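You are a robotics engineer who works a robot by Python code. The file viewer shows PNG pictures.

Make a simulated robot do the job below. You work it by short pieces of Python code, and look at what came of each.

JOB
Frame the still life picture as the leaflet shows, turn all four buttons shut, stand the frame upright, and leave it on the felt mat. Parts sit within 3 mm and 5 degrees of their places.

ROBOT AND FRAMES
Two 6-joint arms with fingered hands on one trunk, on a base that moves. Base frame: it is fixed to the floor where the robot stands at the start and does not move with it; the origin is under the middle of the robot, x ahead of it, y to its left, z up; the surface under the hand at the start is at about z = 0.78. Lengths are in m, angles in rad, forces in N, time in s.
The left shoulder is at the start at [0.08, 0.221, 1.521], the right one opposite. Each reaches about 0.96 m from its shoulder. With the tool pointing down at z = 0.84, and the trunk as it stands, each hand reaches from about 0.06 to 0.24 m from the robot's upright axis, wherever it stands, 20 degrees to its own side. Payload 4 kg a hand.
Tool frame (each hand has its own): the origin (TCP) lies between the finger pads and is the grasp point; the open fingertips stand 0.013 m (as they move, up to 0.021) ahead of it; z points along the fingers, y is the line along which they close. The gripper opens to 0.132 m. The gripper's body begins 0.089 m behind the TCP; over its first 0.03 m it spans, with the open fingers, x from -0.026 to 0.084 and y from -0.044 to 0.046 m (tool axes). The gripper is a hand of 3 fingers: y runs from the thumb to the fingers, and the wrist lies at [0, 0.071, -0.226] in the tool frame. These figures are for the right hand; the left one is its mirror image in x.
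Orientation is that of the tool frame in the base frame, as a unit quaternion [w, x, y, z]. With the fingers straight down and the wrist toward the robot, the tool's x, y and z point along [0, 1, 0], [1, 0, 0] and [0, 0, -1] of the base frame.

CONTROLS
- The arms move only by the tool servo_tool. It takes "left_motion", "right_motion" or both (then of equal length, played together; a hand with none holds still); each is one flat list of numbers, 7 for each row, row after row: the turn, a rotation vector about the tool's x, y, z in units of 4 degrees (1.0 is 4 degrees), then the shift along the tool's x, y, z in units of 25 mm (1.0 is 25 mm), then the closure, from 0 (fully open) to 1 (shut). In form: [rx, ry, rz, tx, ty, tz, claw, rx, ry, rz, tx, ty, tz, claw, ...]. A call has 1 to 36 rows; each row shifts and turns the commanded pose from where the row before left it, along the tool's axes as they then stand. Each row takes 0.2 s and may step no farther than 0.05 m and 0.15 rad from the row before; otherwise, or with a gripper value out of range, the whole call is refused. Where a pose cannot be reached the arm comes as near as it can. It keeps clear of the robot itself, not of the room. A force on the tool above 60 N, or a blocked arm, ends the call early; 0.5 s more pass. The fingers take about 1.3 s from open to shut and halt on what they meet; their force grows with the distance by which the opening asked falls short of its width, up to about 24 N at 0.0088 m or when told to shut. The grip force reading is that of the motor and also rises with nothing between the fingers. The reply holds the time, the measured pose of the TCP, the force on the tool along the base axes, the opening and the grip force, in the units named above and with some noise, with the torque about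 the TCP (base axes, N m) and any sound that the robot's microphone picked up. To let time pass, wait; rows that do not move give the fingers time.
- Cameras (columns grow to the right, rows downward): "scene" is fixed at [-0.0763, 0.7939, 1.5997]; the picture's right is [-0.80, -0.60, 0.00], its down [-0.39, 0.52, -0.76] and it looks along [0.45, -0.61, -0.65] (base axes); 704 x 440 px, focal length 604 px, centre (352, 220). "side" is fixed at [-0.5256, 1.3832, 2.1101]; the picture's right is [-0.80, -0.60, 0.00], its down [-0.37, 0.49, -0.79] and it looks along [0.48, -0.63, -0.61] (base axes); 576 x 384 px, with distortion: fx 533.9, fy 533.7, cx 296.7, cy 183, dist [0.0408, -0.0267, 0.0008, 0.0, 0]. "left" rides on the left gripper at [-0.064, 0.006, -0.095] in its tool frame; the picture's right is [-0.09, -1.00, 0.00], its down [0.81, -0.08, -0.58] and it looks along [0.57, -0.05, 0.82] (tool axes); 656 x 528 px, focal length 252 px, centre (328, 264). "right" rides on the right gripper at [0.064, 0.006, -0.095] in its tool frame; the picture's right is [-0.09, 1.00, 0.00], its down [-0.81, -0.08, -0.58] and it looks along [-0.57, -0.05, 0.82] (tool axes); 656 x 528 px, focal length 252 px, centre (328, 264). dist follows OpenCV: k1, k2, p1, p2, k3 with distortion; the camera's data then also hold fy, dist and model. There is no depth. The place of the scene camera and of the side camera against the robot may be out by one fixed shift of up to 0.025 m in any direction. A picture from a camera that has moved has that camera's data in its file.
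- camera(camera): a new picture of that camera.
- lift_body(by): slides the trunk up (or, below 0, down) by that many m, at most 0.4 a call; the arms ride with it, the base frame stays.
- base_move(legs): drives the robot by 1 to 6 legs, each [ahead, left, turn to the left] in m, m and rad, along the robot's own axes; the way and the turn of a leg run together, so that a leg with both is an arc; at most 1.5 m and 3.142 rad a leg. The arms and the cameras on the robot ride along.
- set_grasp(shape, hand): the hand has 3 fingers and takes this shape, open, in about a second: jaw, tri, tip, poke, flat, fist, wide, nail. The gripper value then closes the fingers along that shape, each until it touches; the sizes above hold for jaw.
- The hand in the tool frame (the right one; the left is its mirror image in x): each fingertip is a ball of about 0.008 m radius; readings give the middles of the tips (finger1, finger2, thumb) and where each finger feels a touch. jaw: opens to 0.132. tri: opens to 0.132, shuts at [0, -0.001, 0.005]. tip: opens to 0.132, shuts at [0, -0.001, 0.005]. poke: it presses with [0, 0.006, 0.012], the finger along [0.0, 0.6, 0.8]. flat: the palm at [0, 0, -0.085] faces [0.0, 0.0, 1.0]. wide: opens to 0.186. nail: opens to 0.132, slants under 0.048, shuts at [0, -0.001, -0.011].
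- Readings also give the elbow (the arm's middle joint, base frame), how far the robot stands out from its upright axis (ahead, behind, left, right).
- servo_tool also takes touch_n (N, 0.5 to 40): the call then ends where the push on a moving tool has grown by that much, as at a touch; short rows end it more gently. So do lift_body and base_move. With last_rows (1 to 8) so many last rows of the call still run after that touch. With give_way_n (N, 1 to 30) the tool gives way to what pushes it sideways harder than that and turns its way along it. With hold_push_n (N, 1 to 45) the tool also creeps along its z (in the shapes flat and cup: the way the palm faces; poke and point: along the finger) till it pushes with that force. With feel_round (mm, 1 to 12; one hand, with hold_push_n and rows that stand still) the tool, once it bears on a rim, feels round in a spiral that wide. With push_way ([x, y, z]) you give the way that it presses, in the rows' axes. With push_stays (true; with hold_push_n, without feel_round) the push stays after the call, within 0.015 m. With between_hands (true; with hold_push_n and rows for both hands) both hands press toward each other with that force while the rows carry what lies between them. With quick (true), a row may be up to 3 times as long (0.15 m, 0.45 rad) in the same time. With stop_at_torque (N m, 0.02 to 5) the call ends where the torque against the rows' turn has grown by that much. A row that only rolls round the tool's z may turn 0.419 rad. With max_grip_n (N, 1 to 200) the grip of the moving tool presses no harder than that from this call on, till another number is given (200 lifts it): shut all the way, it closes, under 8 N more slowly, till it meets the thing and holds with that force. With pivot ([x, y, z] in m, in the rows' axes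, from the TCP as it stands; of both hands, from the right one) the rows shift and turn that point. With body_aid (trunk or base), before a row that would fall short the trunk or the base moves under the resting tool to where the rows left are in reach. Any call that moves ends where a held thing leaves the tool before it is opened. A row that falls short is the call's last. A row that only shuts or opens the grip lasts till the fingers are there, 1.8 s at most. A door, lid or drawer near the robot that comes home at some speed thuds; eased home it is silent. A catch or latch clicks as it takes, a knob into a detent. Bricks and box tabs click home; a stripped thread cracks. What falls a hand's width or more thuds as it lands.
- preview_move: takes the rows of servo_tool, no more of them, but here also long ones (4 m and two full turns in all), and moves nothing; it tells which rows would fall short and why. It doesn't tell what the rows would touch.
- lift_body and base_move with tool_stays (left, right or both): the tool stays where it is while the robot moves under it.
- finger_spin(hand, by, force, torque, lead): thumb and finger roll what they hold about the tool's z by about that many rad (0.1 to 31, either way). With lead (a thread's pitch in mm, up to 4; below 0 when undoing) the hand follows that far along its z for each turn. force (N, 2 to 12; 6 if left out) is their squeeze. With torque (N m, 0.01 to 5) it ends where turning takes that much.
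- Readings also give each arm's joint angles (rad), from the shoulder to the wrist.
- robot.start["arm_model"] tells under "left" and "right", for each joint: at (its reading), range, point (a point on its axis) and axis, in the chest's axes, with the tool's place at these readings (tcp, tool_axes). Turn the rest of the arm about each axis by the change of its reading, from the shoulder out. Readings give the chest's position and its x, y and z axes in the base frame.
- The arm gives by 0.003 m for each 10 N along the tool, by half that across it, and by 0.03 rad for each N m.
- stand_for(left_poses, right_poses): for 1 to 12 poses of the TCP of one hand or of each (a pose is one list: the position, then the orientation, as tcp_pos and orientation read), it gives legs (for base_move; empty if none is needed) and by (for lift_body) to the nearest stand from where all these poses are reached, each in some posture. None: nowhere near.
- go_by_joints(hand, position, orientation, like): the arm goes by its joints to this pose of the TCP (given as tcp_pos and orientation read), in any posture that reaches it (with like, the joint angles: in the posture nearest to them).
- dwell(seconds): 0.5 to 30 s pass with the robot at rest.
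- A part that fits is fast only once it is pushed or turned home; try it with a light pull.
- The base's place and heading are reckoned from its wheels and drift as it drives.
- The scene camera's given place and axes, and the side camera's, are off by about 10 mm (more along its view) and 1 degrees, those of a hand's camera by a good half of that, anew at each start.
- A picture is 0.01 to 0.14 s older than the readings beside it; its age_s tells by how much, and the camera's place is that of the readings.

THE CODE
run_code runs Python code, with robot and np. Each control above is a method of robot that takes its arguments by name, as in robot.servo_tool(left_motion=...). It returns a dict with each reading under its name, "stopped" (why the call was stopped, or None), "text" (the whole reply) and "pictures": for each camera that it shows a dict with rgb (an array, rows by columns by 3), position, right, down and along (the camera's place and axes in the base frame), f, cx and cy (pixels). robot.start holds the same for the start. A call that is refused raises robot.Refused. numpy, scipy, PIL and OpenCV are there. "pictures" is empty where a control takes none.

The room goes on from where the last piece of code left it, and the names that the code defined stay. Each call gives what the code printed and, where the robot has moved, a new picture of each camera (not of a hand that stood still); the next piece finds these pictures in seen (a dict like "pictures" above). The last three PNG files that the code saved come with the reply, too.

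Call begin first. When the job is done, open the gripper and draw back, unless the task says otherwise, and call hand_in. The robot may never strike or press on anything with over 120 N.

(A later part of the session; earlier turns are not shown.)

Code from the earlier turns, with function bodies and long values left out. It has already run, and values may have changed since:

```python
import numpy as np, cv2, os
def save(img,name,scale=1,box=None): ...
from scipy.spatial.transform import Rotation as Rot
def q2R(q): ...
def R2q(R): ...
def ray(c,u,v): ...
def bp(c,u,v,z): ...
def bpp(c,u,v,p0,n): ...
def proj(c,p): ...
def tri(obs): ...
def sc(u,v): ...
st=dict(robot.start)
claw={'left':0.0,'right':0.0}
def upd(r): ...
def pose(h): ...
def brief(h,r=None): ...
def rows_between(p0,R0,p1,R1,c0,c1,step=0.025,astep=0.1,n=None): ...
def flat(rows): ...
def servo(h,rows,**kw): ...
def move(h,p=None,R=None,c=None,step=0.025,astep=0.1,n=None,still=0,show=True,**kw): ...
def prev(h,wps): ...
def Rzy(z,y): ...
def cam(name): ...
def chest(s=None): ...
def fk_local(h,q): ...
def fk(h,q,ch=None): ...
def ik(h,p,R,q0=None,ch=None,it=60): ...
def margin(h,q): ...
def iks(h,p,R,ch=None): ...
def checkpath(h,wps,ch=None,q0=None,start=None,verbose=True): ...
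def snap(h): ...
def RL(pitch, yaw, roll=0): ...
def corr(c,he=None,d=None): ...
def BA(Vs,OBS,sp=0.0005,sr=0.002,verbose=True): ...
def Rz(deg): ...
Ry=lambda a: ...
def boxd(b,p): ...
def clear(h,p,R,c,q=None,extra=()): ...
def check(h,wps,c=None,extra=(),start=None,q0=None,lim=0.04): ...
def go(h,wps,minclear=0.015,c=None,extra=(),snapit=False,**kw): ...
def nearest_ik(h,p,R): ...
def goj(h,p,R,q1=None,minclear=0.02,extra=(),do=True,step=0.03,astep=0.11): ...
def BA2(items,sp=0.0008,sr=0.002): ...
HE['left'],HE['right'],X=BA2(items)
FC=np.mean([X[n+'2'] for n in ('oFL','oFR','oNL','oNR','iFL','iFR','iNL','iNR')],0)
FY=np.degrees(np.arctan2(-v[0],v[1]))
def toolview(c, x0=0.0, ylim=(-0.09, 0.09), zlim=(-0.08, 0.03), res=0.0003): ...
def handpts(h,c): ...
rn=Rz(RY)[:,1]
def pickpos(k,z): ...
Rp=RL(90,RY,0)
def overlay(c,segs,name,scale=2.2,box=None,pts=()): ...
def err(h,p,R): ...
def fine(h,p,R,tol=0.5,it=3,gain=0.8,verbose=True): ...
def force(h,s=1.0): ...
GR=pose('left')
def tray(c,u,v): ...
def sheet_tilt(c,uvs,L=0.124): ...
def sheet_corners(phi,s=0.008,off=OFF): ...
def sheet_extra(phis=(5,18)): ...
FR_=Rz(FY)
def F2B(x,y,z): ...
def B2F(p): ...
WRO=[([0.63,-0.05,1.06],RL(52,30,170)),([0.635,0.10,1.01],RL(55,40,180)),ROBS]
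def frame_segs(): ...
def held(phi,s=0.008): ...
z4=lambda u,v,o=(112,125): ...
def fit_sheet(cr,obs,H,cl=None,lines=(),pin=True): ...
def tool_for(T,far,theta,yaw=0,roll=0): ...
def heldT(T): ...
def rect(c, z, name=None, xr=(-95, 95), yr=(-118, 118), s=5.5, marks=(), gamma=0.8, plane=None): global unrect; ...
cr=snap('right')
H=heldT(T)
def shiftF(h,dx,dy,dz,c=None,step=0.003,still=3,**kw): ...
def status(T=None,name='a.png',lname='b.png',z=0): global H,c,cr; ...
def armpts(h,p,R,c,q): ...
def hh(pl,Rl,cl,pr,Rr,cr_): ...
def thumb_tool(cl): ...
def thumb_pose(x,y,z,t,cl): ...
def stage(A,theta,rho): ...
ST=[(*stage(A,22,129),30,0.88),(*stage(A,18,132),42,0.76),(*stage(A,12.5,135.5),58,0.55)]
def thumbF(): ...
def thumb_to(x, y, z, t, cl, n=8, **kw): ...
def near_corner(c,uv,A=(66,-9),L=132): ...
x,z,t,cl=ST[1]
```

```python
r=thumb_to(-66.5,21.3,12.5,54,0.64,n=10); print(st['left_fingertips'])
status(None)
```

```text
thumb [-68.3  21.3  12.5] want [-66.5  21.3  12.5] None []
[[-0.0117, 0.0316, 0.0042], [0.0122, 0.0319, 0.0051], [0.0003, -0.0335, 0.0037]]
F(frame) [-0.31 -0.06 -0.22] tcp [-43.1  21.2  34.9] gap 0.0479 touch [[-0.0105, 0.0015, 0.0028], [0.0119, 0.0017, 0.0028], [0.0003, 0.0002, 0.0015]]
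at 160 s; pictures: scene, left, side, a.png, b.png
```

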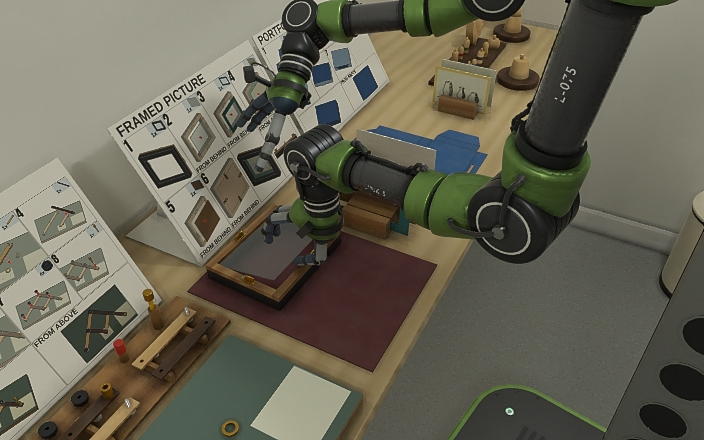

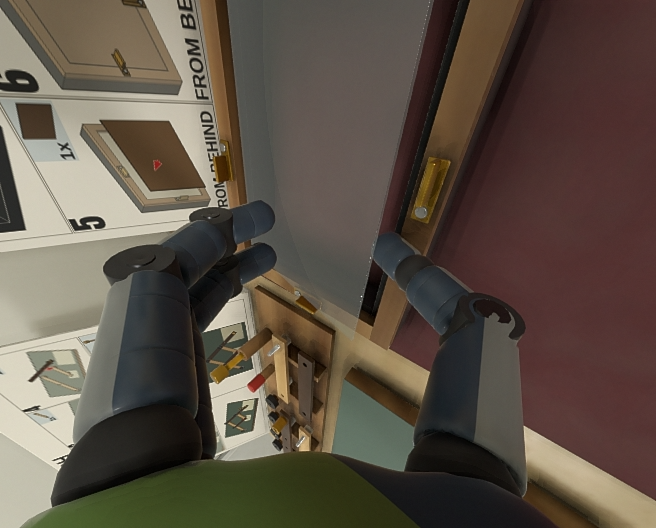

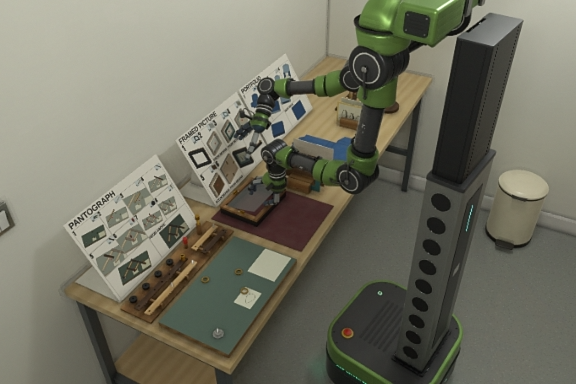

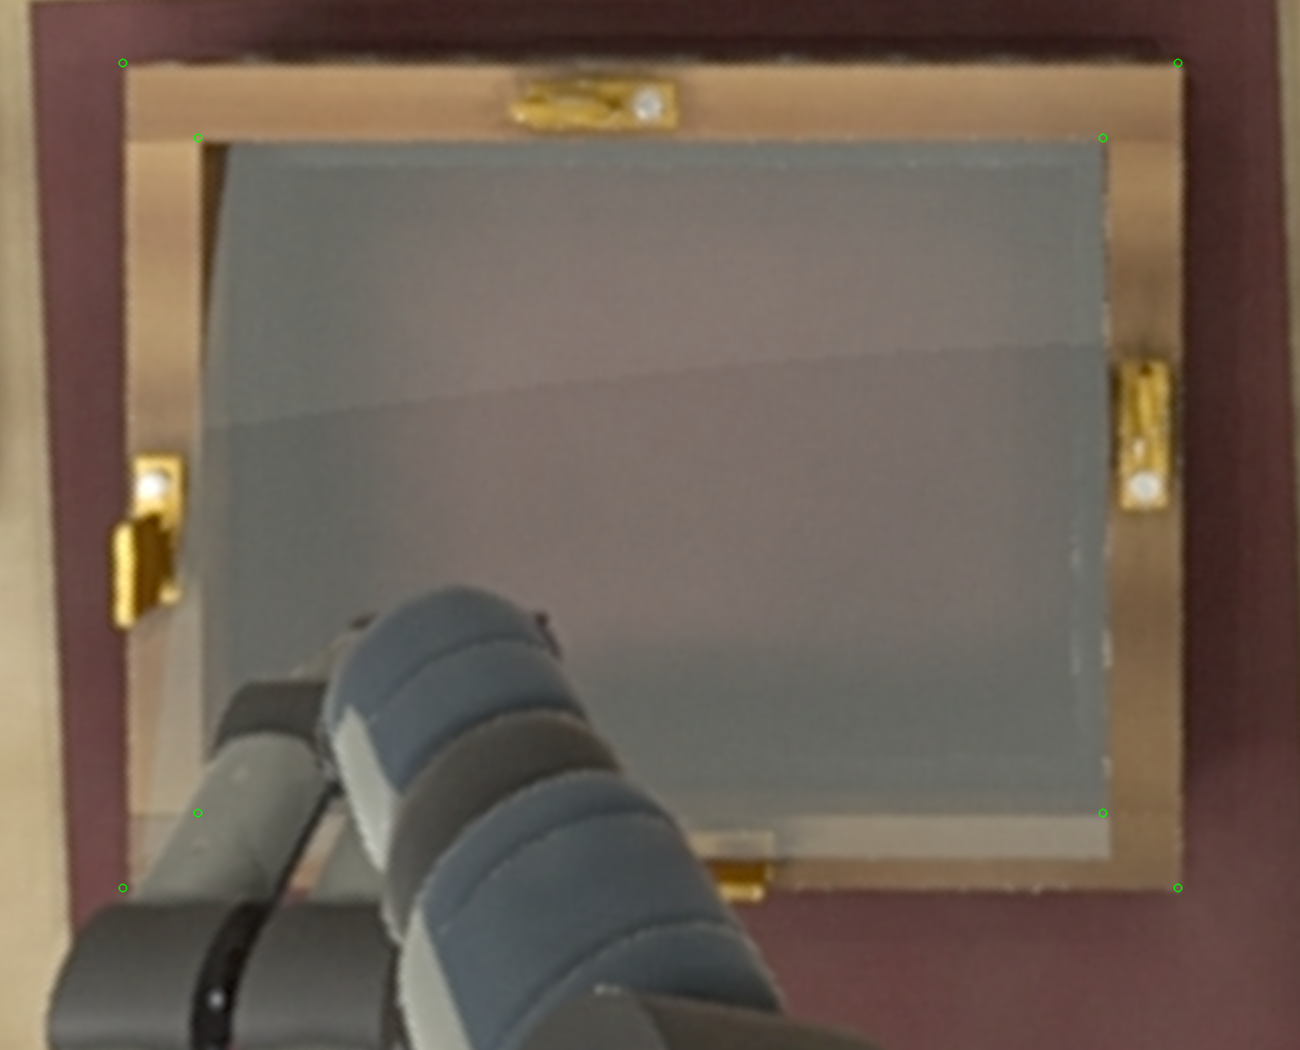

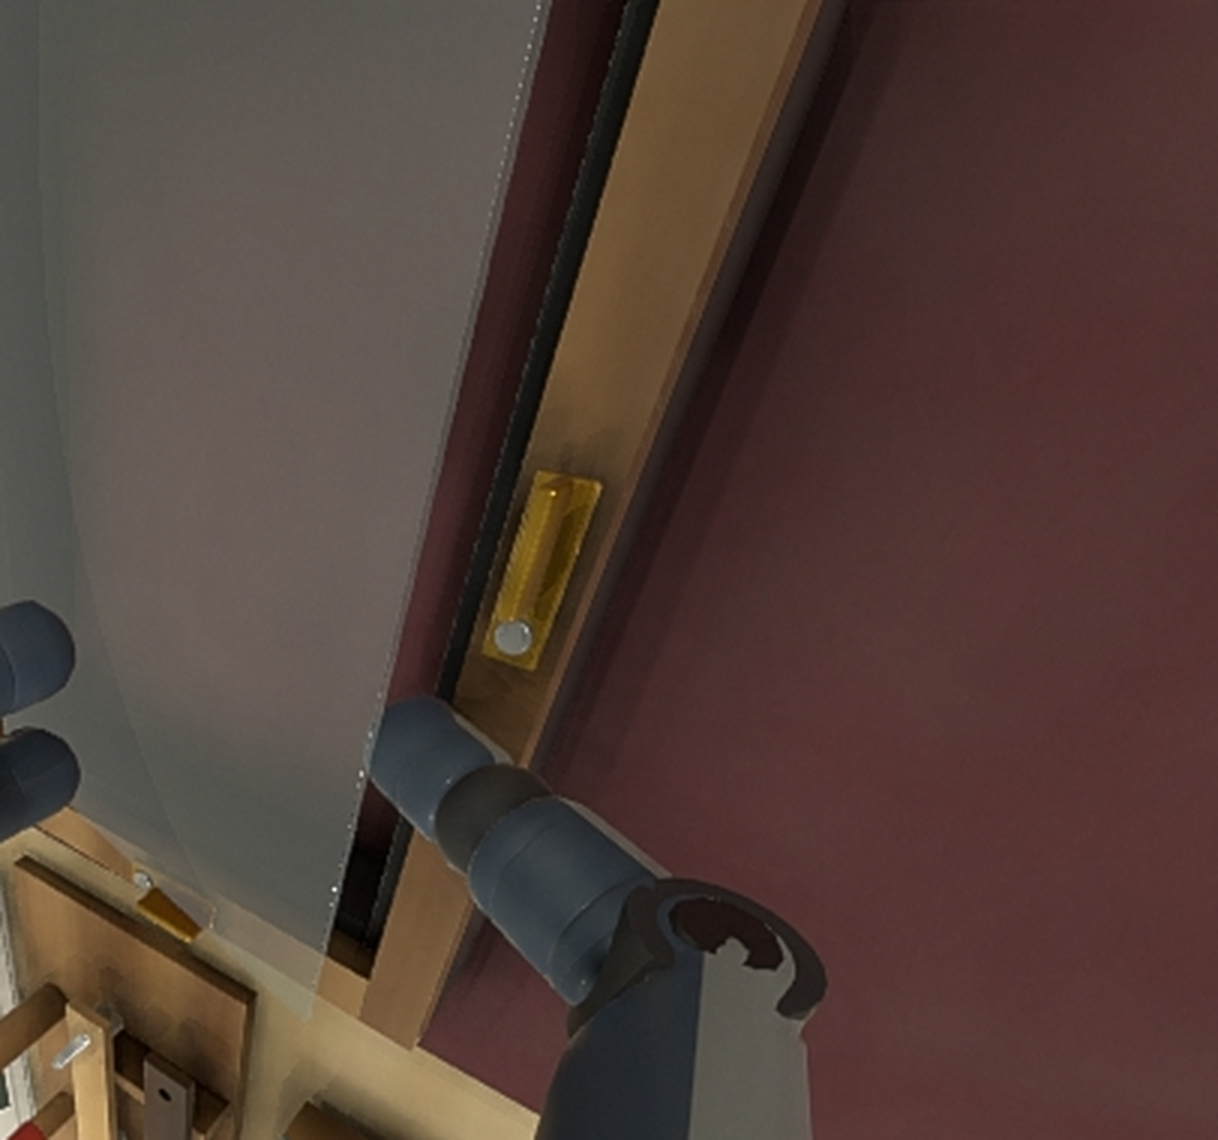

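```python
r=shiftF('left',0,1.2,-1.5); print(thumbF())
r=shiftF('left',-10,0,0,step=0.001); print(thumbF(),r['text'].split('right_tcp')[0][-300:], [k for k in r if 'ound' in k])
status(None)
```

```text
[-68.7359  23.3167  10.9763]
[-77.9276  23.2094  12.3763] left_ft_torque: [0.01, 0.0, -0.03]
left_finger_gap: 0.0479
left_grasp_force: 0.1
left_shape: jaw
left_fingertips: [[-0.0117, 0.0316, 0.0042], [0.0122, 0.0319, 0.0051], [0.0003, -0.0335, 0.0037]]
left_joint angles: [-0.049, -0.03, 0.0, 1.513, 0.016, -1.559, 0.185]
left_elbow: [0.1093, 0.2215, 1.143]
 []
F(frame) [-0.02 -0.1   0.14] tcp [-52.8  23.1  34.9] gap 0.0479 touch [[-0.0105, 0.0015, 0.0028], [0.0119, 0.0017, 0.0028], [0.0003, 0.0002, 0.0015]]
at 165 s; pictures: scene, left, side, a.png, b.png
```

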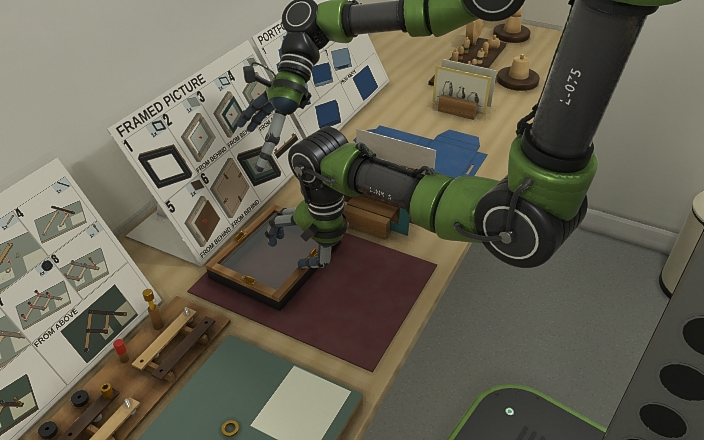

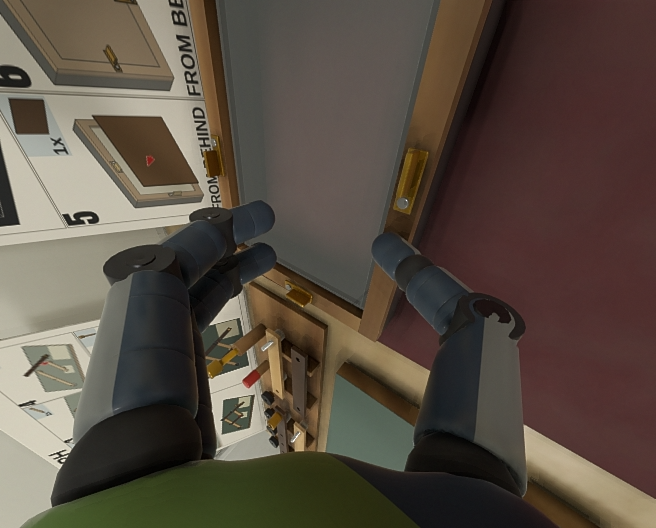

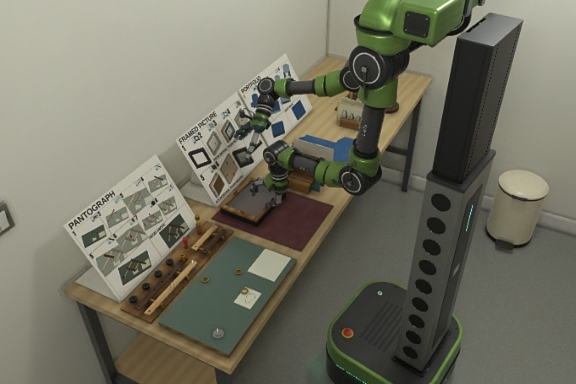

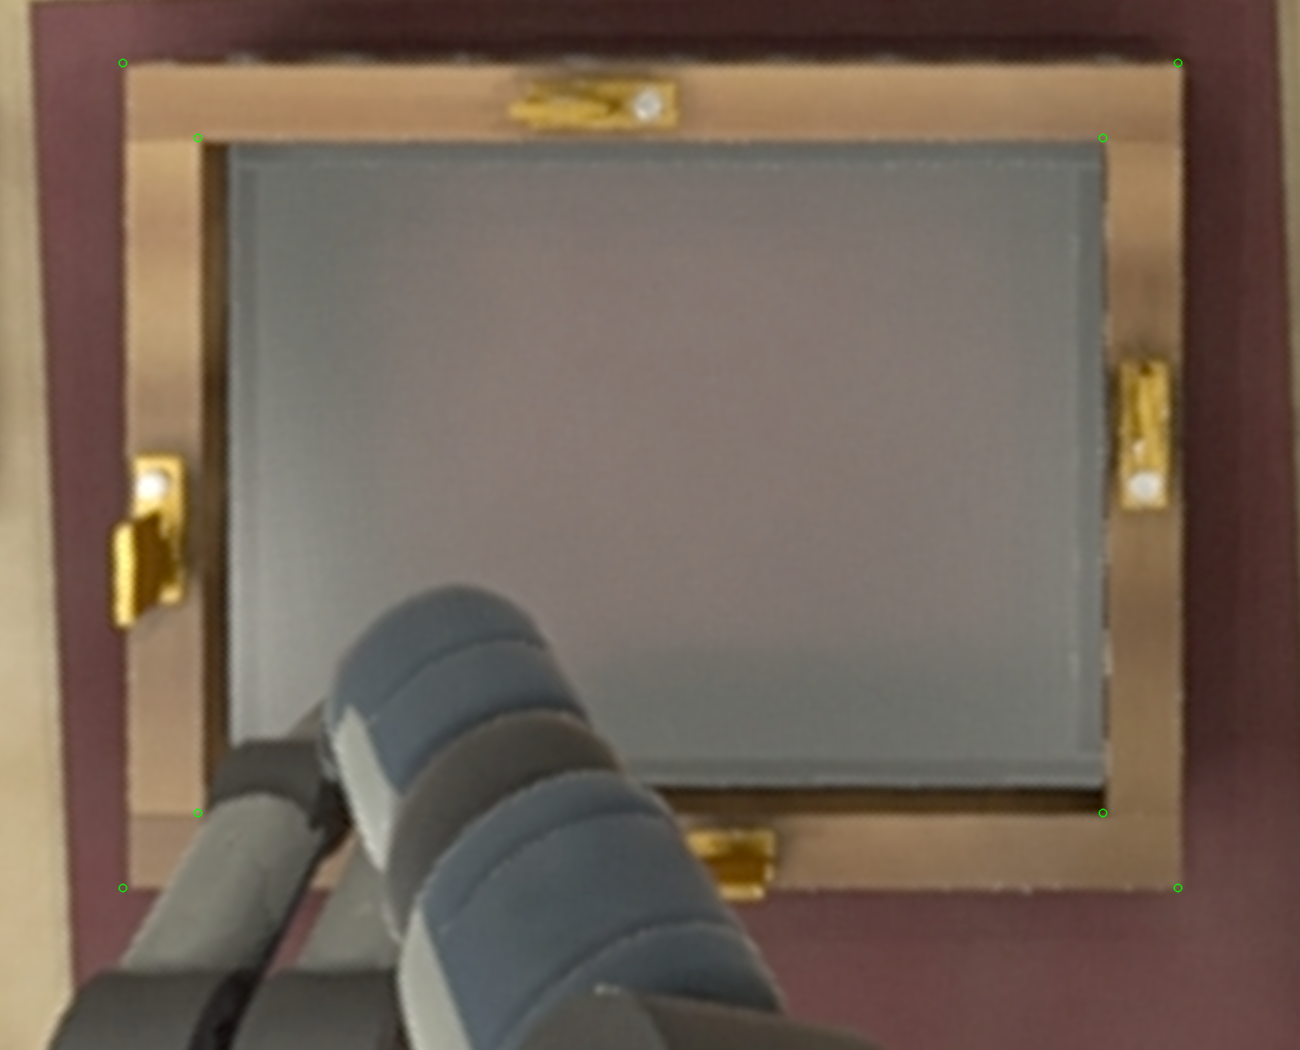

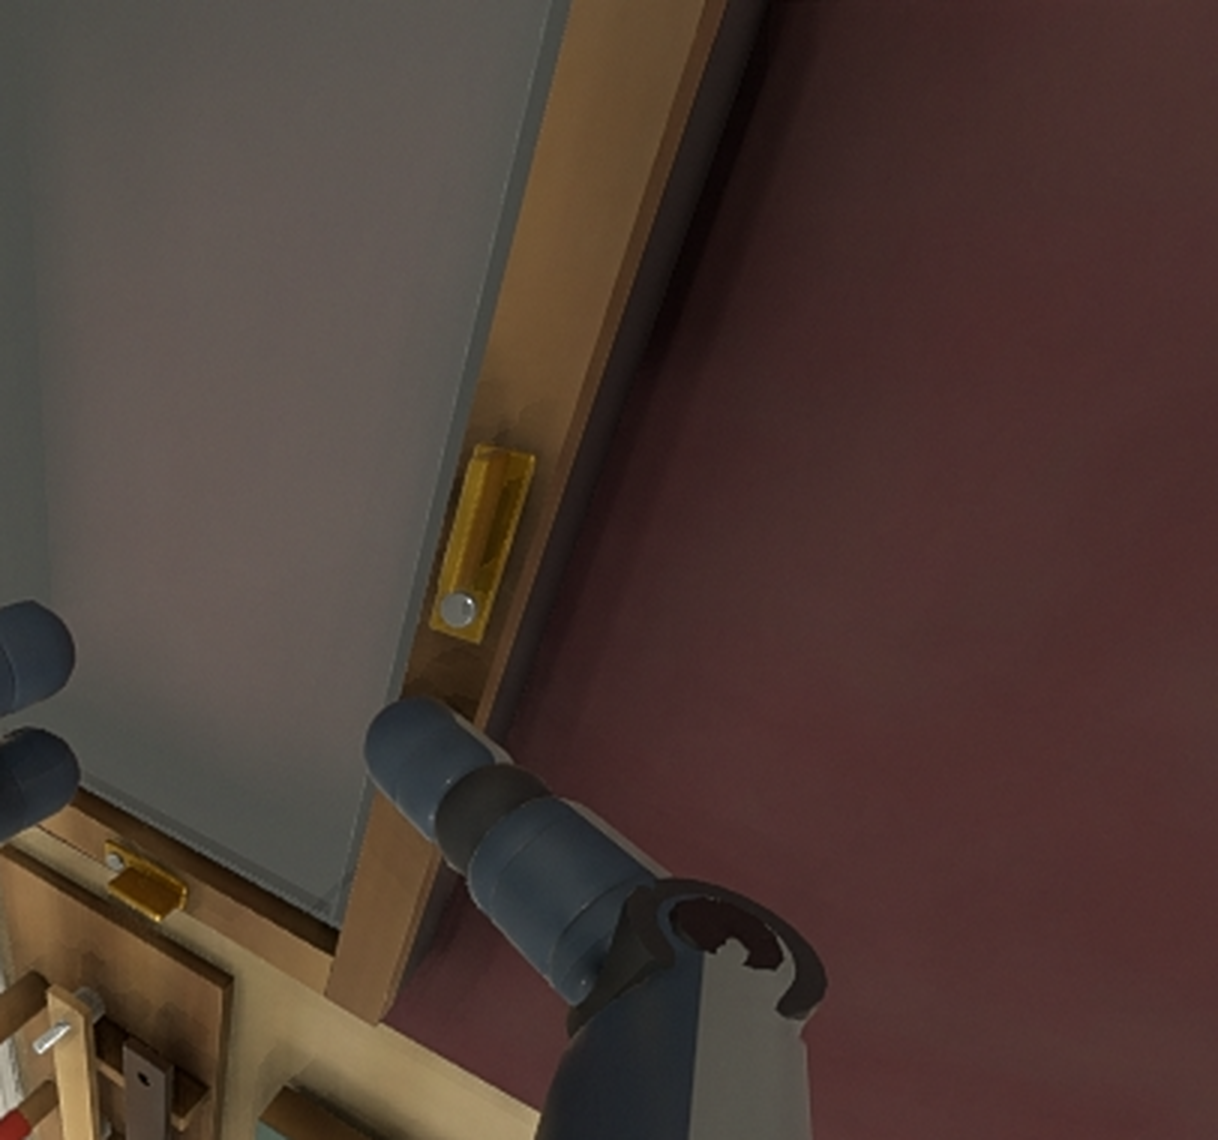

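```python
def park_right():
    return go('right',[([0.64,-0.04,1.06],RL(52,35,175)),([0.58,-0.28,1.05],RL(48,15,160))])
def to_rack(k):
    move('left',c=0.8,n=1,still=2,show=False); move('left',c=0.9,n=1,still=2,show=False)
    if not go('left',[([0.48,0.17,0.99],RL(55,8,45)),(pickpos(k,0.99),Rp),(pickpos(k,0.955),Rp)],minclear=0.012): return False
    move('left',pickpos(k,0.95),Rp,still=3,show=False); fine('left',pickpos(k,0.95),Rp,tol=1.0,it=2)
    return True
r=shiftF('left',-15,0,40,step=0.01,still=0)
park_right()
if to_rack('t'):
    c=snap('left'); overlay(c,[(X[k+'F'],X[k+'N']) for k in 'tb'],'a.png',3,(150,60,500,400),pts=[pickpos('t',0.9245)]); print(st['left_fingertips'])
```

```text
to [ 0.64 -0.04  1.06] q [-0.09  0.32  1.54  0.89 -1.71  0.92] mg 0.30 err 0.0000 jump 0.14 
to [ 0.58 -0.28  1.05] q [ 0.39  0.13  1.79  0.82 -1.9   0.61] mg 0.11 err 0.0000 jump 0.03 
right p [ 0.6358 -0.0421  1.0598] z [ 0.501  0.357 -0.788] y [ 0.635 -0.77   0.055] F [0.3, -0.4, 0.1] T [0.01, 0.02, 0.0] gap 0.1317 grip 0.0 stop None
right p [ 0.5813 -0.277   1.0503] z [ 0.647  0.164 -0.745] y [ 0.482 -0.845  0.232] F [-0.2, 0.0, 0.3] T [0.03, -0.02, -0.01] gap 0.1317 grip 0.0 stop None
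to [0.48 0.17 0.99] q [-0.04 -0.18  2.03  0.45 -1.68  0.9 ] mg 0.28 err 0.0000 jump 0.08 
to [0.4765 0.0018 0.99  ] q [-0.36  0.1   1.76  0.59 -1.48  2.17] mg 0.33 err 0.0000 jump 0.13 
to [0.4765 0.0018 0.955 ] q [-0.36  0.09  1.67  0.6  -1.4   2.11] mg 0.57 err 0.0000 jump 0.04 rack:0.016(tip)
left p [0.4797 0.1684 0.988 ] z [ 0.568  0.074 -0.819] y [0.48  0.779 0.403] F [-0.8, 0.2, 0.0] T [0.01, 0.01, 0.0] gap 0.0123 grip 0.1 stop None
left p [0.4781 0.0026 0.9928] z [-0.001  0.006 -1.   ] y [-0.173  0.985  0.006] F [-0.2, -0.4, 0.0] T [-0.03, 0.0, -0.02] gap 0.0124 grip 0.0 stop None
left p [0.4774 0.0027 0.9526] z [ 0.002 -0.002 -1.   ] y [-0.163  0.987 -0.002] F [0.0, -0.2, 1.1] T [0.02, -0.01, -0.02] gap 0.0124 grip 0.0 stop None
  fine [ 0.15 -0.99  0.4 ] [-0.    0.   -0.18]
  fine [-0.35  0.61  0.  ] [-0.   0.   0.4]
[[-0.0117, 0.014, 0.005], [0.0124, 0.0136, 0.0047], [-0.0001, -0.015, 0.0052]]
at 185 s; pictures: scene, right, left, side, a.png
```

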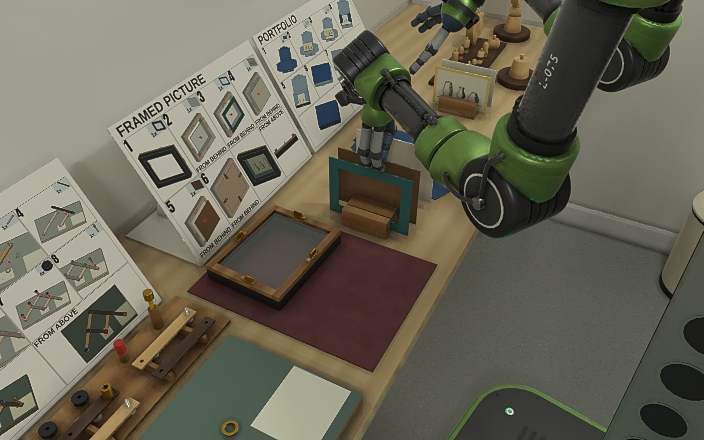

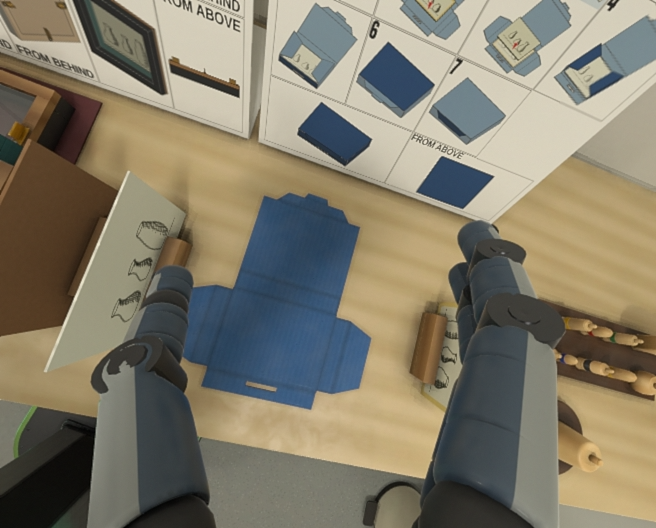

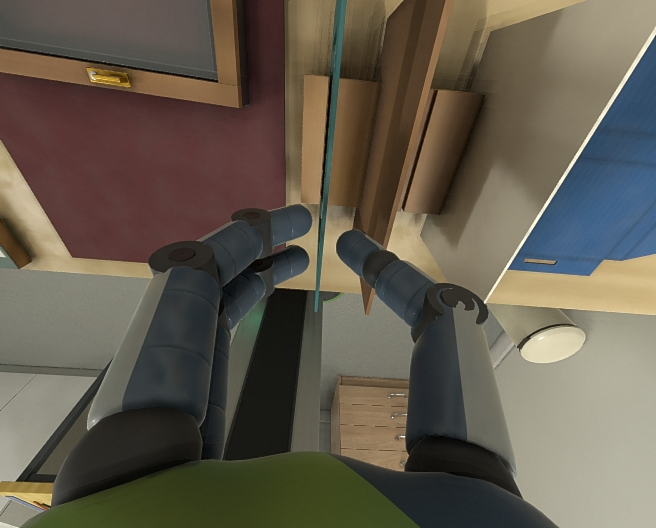

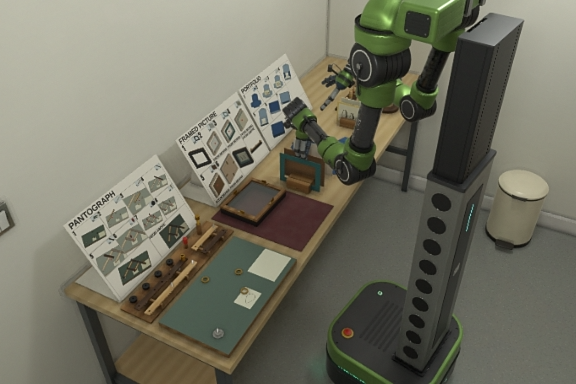

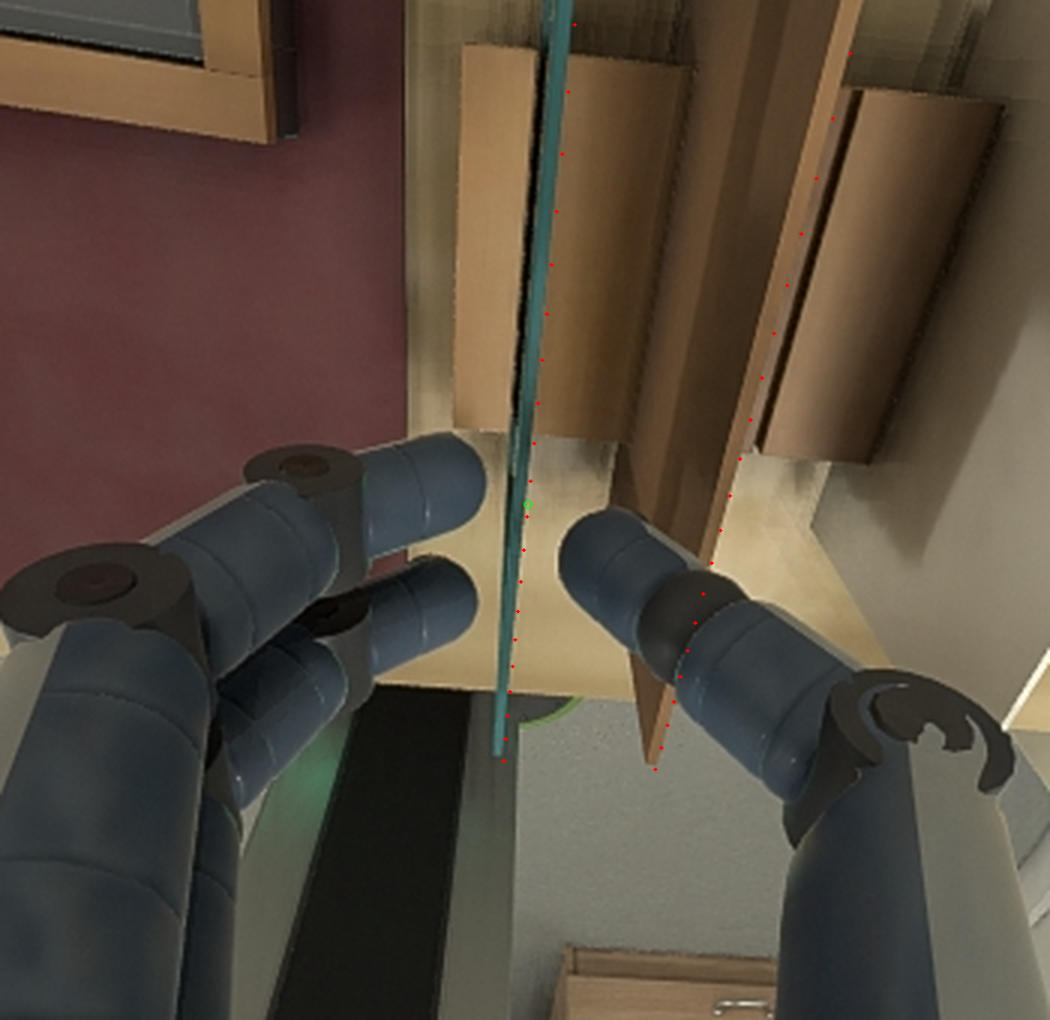

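```python
def grab(k,dn=0.0,zg=0.9185,fmax=20):
    global GR
    pp=pickpos(k,zg)+rn*dn
    r=move('left',pp,Rp,step=0.005,still=3,touch_n=3,show=False)
    if r['stopped']: print(r['text']); return False
    fine('left',pp,Rp,tol=0.7,it=3)
    r=move('left',c=1.0,n=2,still=4,max_grip_n=fmax); GR=pose('left'); print(st['left_fingertips'],r.get('left_touch'))
    p,R=GR
    r=move('left',p+[0,0,0.06],R,step=0.005,still=2,touch_n=4); print(force('left',1))
    return not r['stopped']
grab('t',0.0011)
c=snap('left'); save(c['rgb'],'a.png',2.2)
```

```text
fine [-0.77 -0.28  0.1 ] [ 0.1   0.12 -0.18]
  fine [-0.17  0.12 -0.2 ] [ 0.1   0.12 -0.18]
left p [0.4768 0.0033 0.9183] z [-0.002  0.002 -1.   ] y [-0.165  0.986  0.002] F [0.2, -0.1, -0.2] T [0.01, 0.01, 0.03] gap 0.0073 grip 20.9 stop None
[[-0.0116, 0.0074, 0.0034], [0.0126, 0.0064, 0.0031], [-0.0002, -0.0059, 0.0001]] [[-0.0116, 0.0023, 0.0033], [0.0113, 0.0018, 0.0036], [0.0, -0.0003, 0.0009]]
left p [0.4771 0.0027 0.9788] z [ 0.  0. -1.] y [-0.165  0.986  0.   ] F [0.3, 0.2, -0.5] T [0.02, 0.02, 0.04] gap 0.007 grip 20.1 stop None
[ 0.32 -0.22 -0.06]
at 195 s; pictures: scene, left, side, a.png
```

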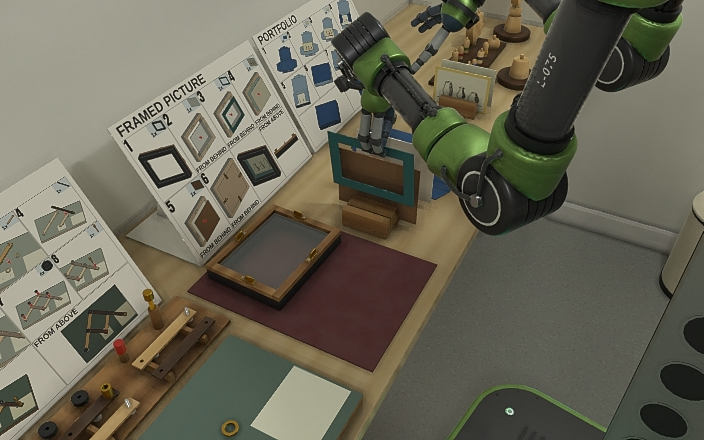

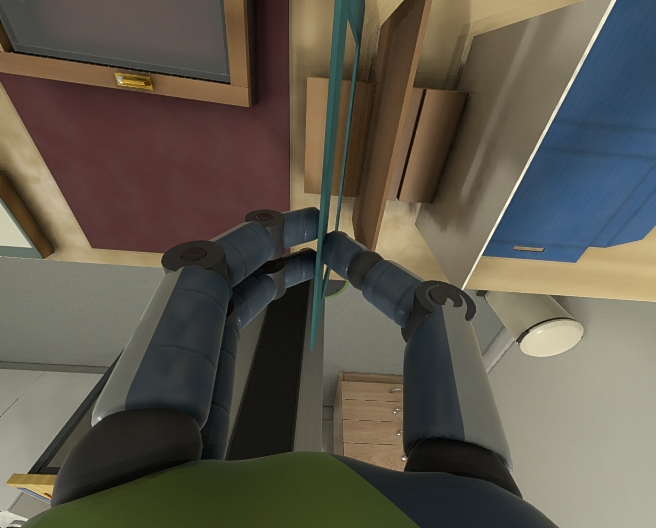

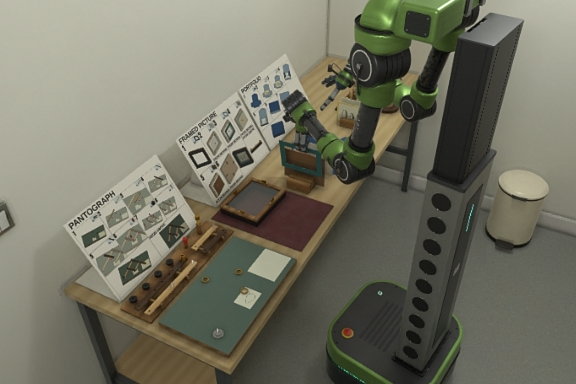

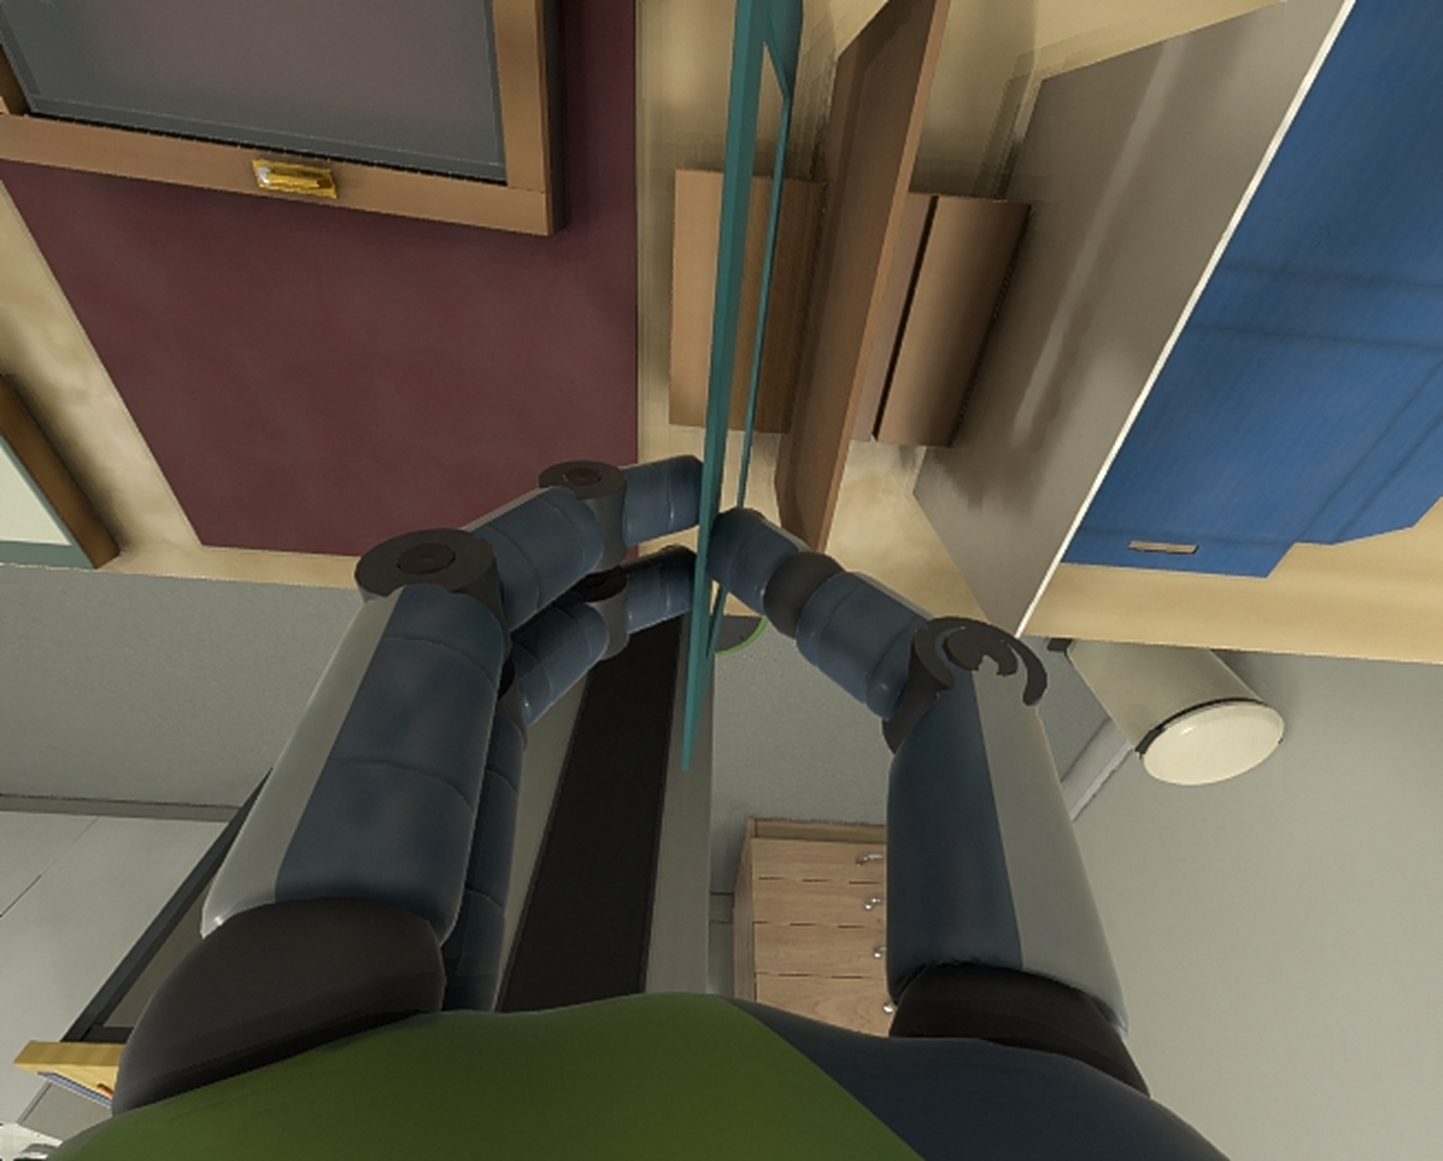

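```python
def carry(t=21,hover=(-58,20,90)):
    p,R=GR
    move('left',p+[0,0,0.165],R,step=0.012,show=False)
    W=[([0.47,0.10,1.085],RL(65,9,30)),([0.48,0.20,1.0],RL(35,FY,70)),(F2B(*hover),RL(t,FY,90))]
    if not go('left',W,extra=sheet_extra((5,15)),step=0.02,astep=0.08,minclear=0.005): return False
    return go('right',WRO)
def look(phi=9,T=None):
    global cr,c,H
    upd(robot.dwell(seconds=0.5)); cr=snap('right'); c=snap('left'); H=heldT(T) if T else held(phi)
    print({k:B2F(v).round(1) for k,v in H.items()})
    rect(cr,0,'a.png',xr=(-150,95),yr=(-150,170),s=4.5,marks=list(H.values())+[s[0] for s in frame_segs()]); overlay(c,[],'b.png',3,(250,0,656,380),pts=list(H.values()))
if carry(): look(9)
```

```text
to [0.47  0.1   1.085] q [-0.21 -0.04  2.2   0.56 -1.85  1.52] mg 0.16 err 0.0000 jump 0.11 rack:0.026(sheet)
to [0.48 0.2  1.  ] q [-0.05 -0.34  2.1   0.17 -1.44  0.43] mg 0.17 err 0.0000 jump 0.10 
to [0.5144 0.2096 0.9065] q [-0.13 -0.3   1.69 -0.16 -0.91  0.33] mg 0.52 err 0.0000 jump 0.09 frame:0.013(sheet)
left p [0.4706 0.1004 1.086 ] z [ 0.419  0.065 -0.906] y [0.307 0.929 0.208] F [0.6, -0.4, -0.1] T [-0.02, 0.04, -0.04] gap 0.0068 grip 19.8 stop None
left p [0.4796 0.2    0.9977] z [ 0.812  0.107 -0.574] y [0.492 0.405 0.771] F [0.1, 0.1, 0.4] T [-0.02, -0.01, 0.01] gap 0.0068 grip 20.0 stop None
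left p [0.5144 0.2094 0.9073] z [ 0.926  0.122 -0.357] y [0.353 0.053 0.934] F [-0.3, -0.2, -0.2] T [0.0, 0.0, -0.01] gap 0.0063 grip 20.0 stop None
to [ 0.63 -0.05  1.06] q [-0.1   0.28  1.61  0.83 -1.7   0.93] mg 0.14 err 0.0000 jump 0.04 
to [0.635 0.1   1.01 ] q [-0.35  0.43  1.23  0.86 -1.44  0.98] mg 0.33 err 0.0000 jump 0.05 
to [0.625 0.185 0.965] q [-0.49  0.55  0.91  0.89 -1.23  0.89] mg 0.60 err 0.0000 jump 0.07 
right p [ 0.6286 -0.0483  1.0613] z [ 0.533  0.314 -0.786] y [ 0.615 -0.782  0.105] F [-0.1, -0.6, 0.4] T [0.04, -0.03, -0.02] gap 0.1317 grip 0.1 stop None
right p [0.6337 0.0971 1.0099] z [ 0.442  0.365 -0.819] y [ 0.639 -0.77   0.002] F [0.6, 0.0, -0.8] T [-0.01, 0.01, 0.0] gap 0.1317 grip 0.0 stop None
right p [0.625  0.1848 0.9642] z [ 0.426  0.378 -0.822] y [ 0.667 -0.745  0.003] F [1.0, 0.0, 0.3] T [0.03, 0.0, 0.03] gap 0.1317 grip 0.0 stop None
{'NL': array([-62.9,  89.2,  93.4]), 'NR': array([-62.3, -88.8,  94.5]), 'FL': array([51.5, 89.2, 27.6]), 'FR': array([ 52.1, -88.8,  28.6])}
at 211 s; pictures: scene, right, left, side, a.png, b.png
```

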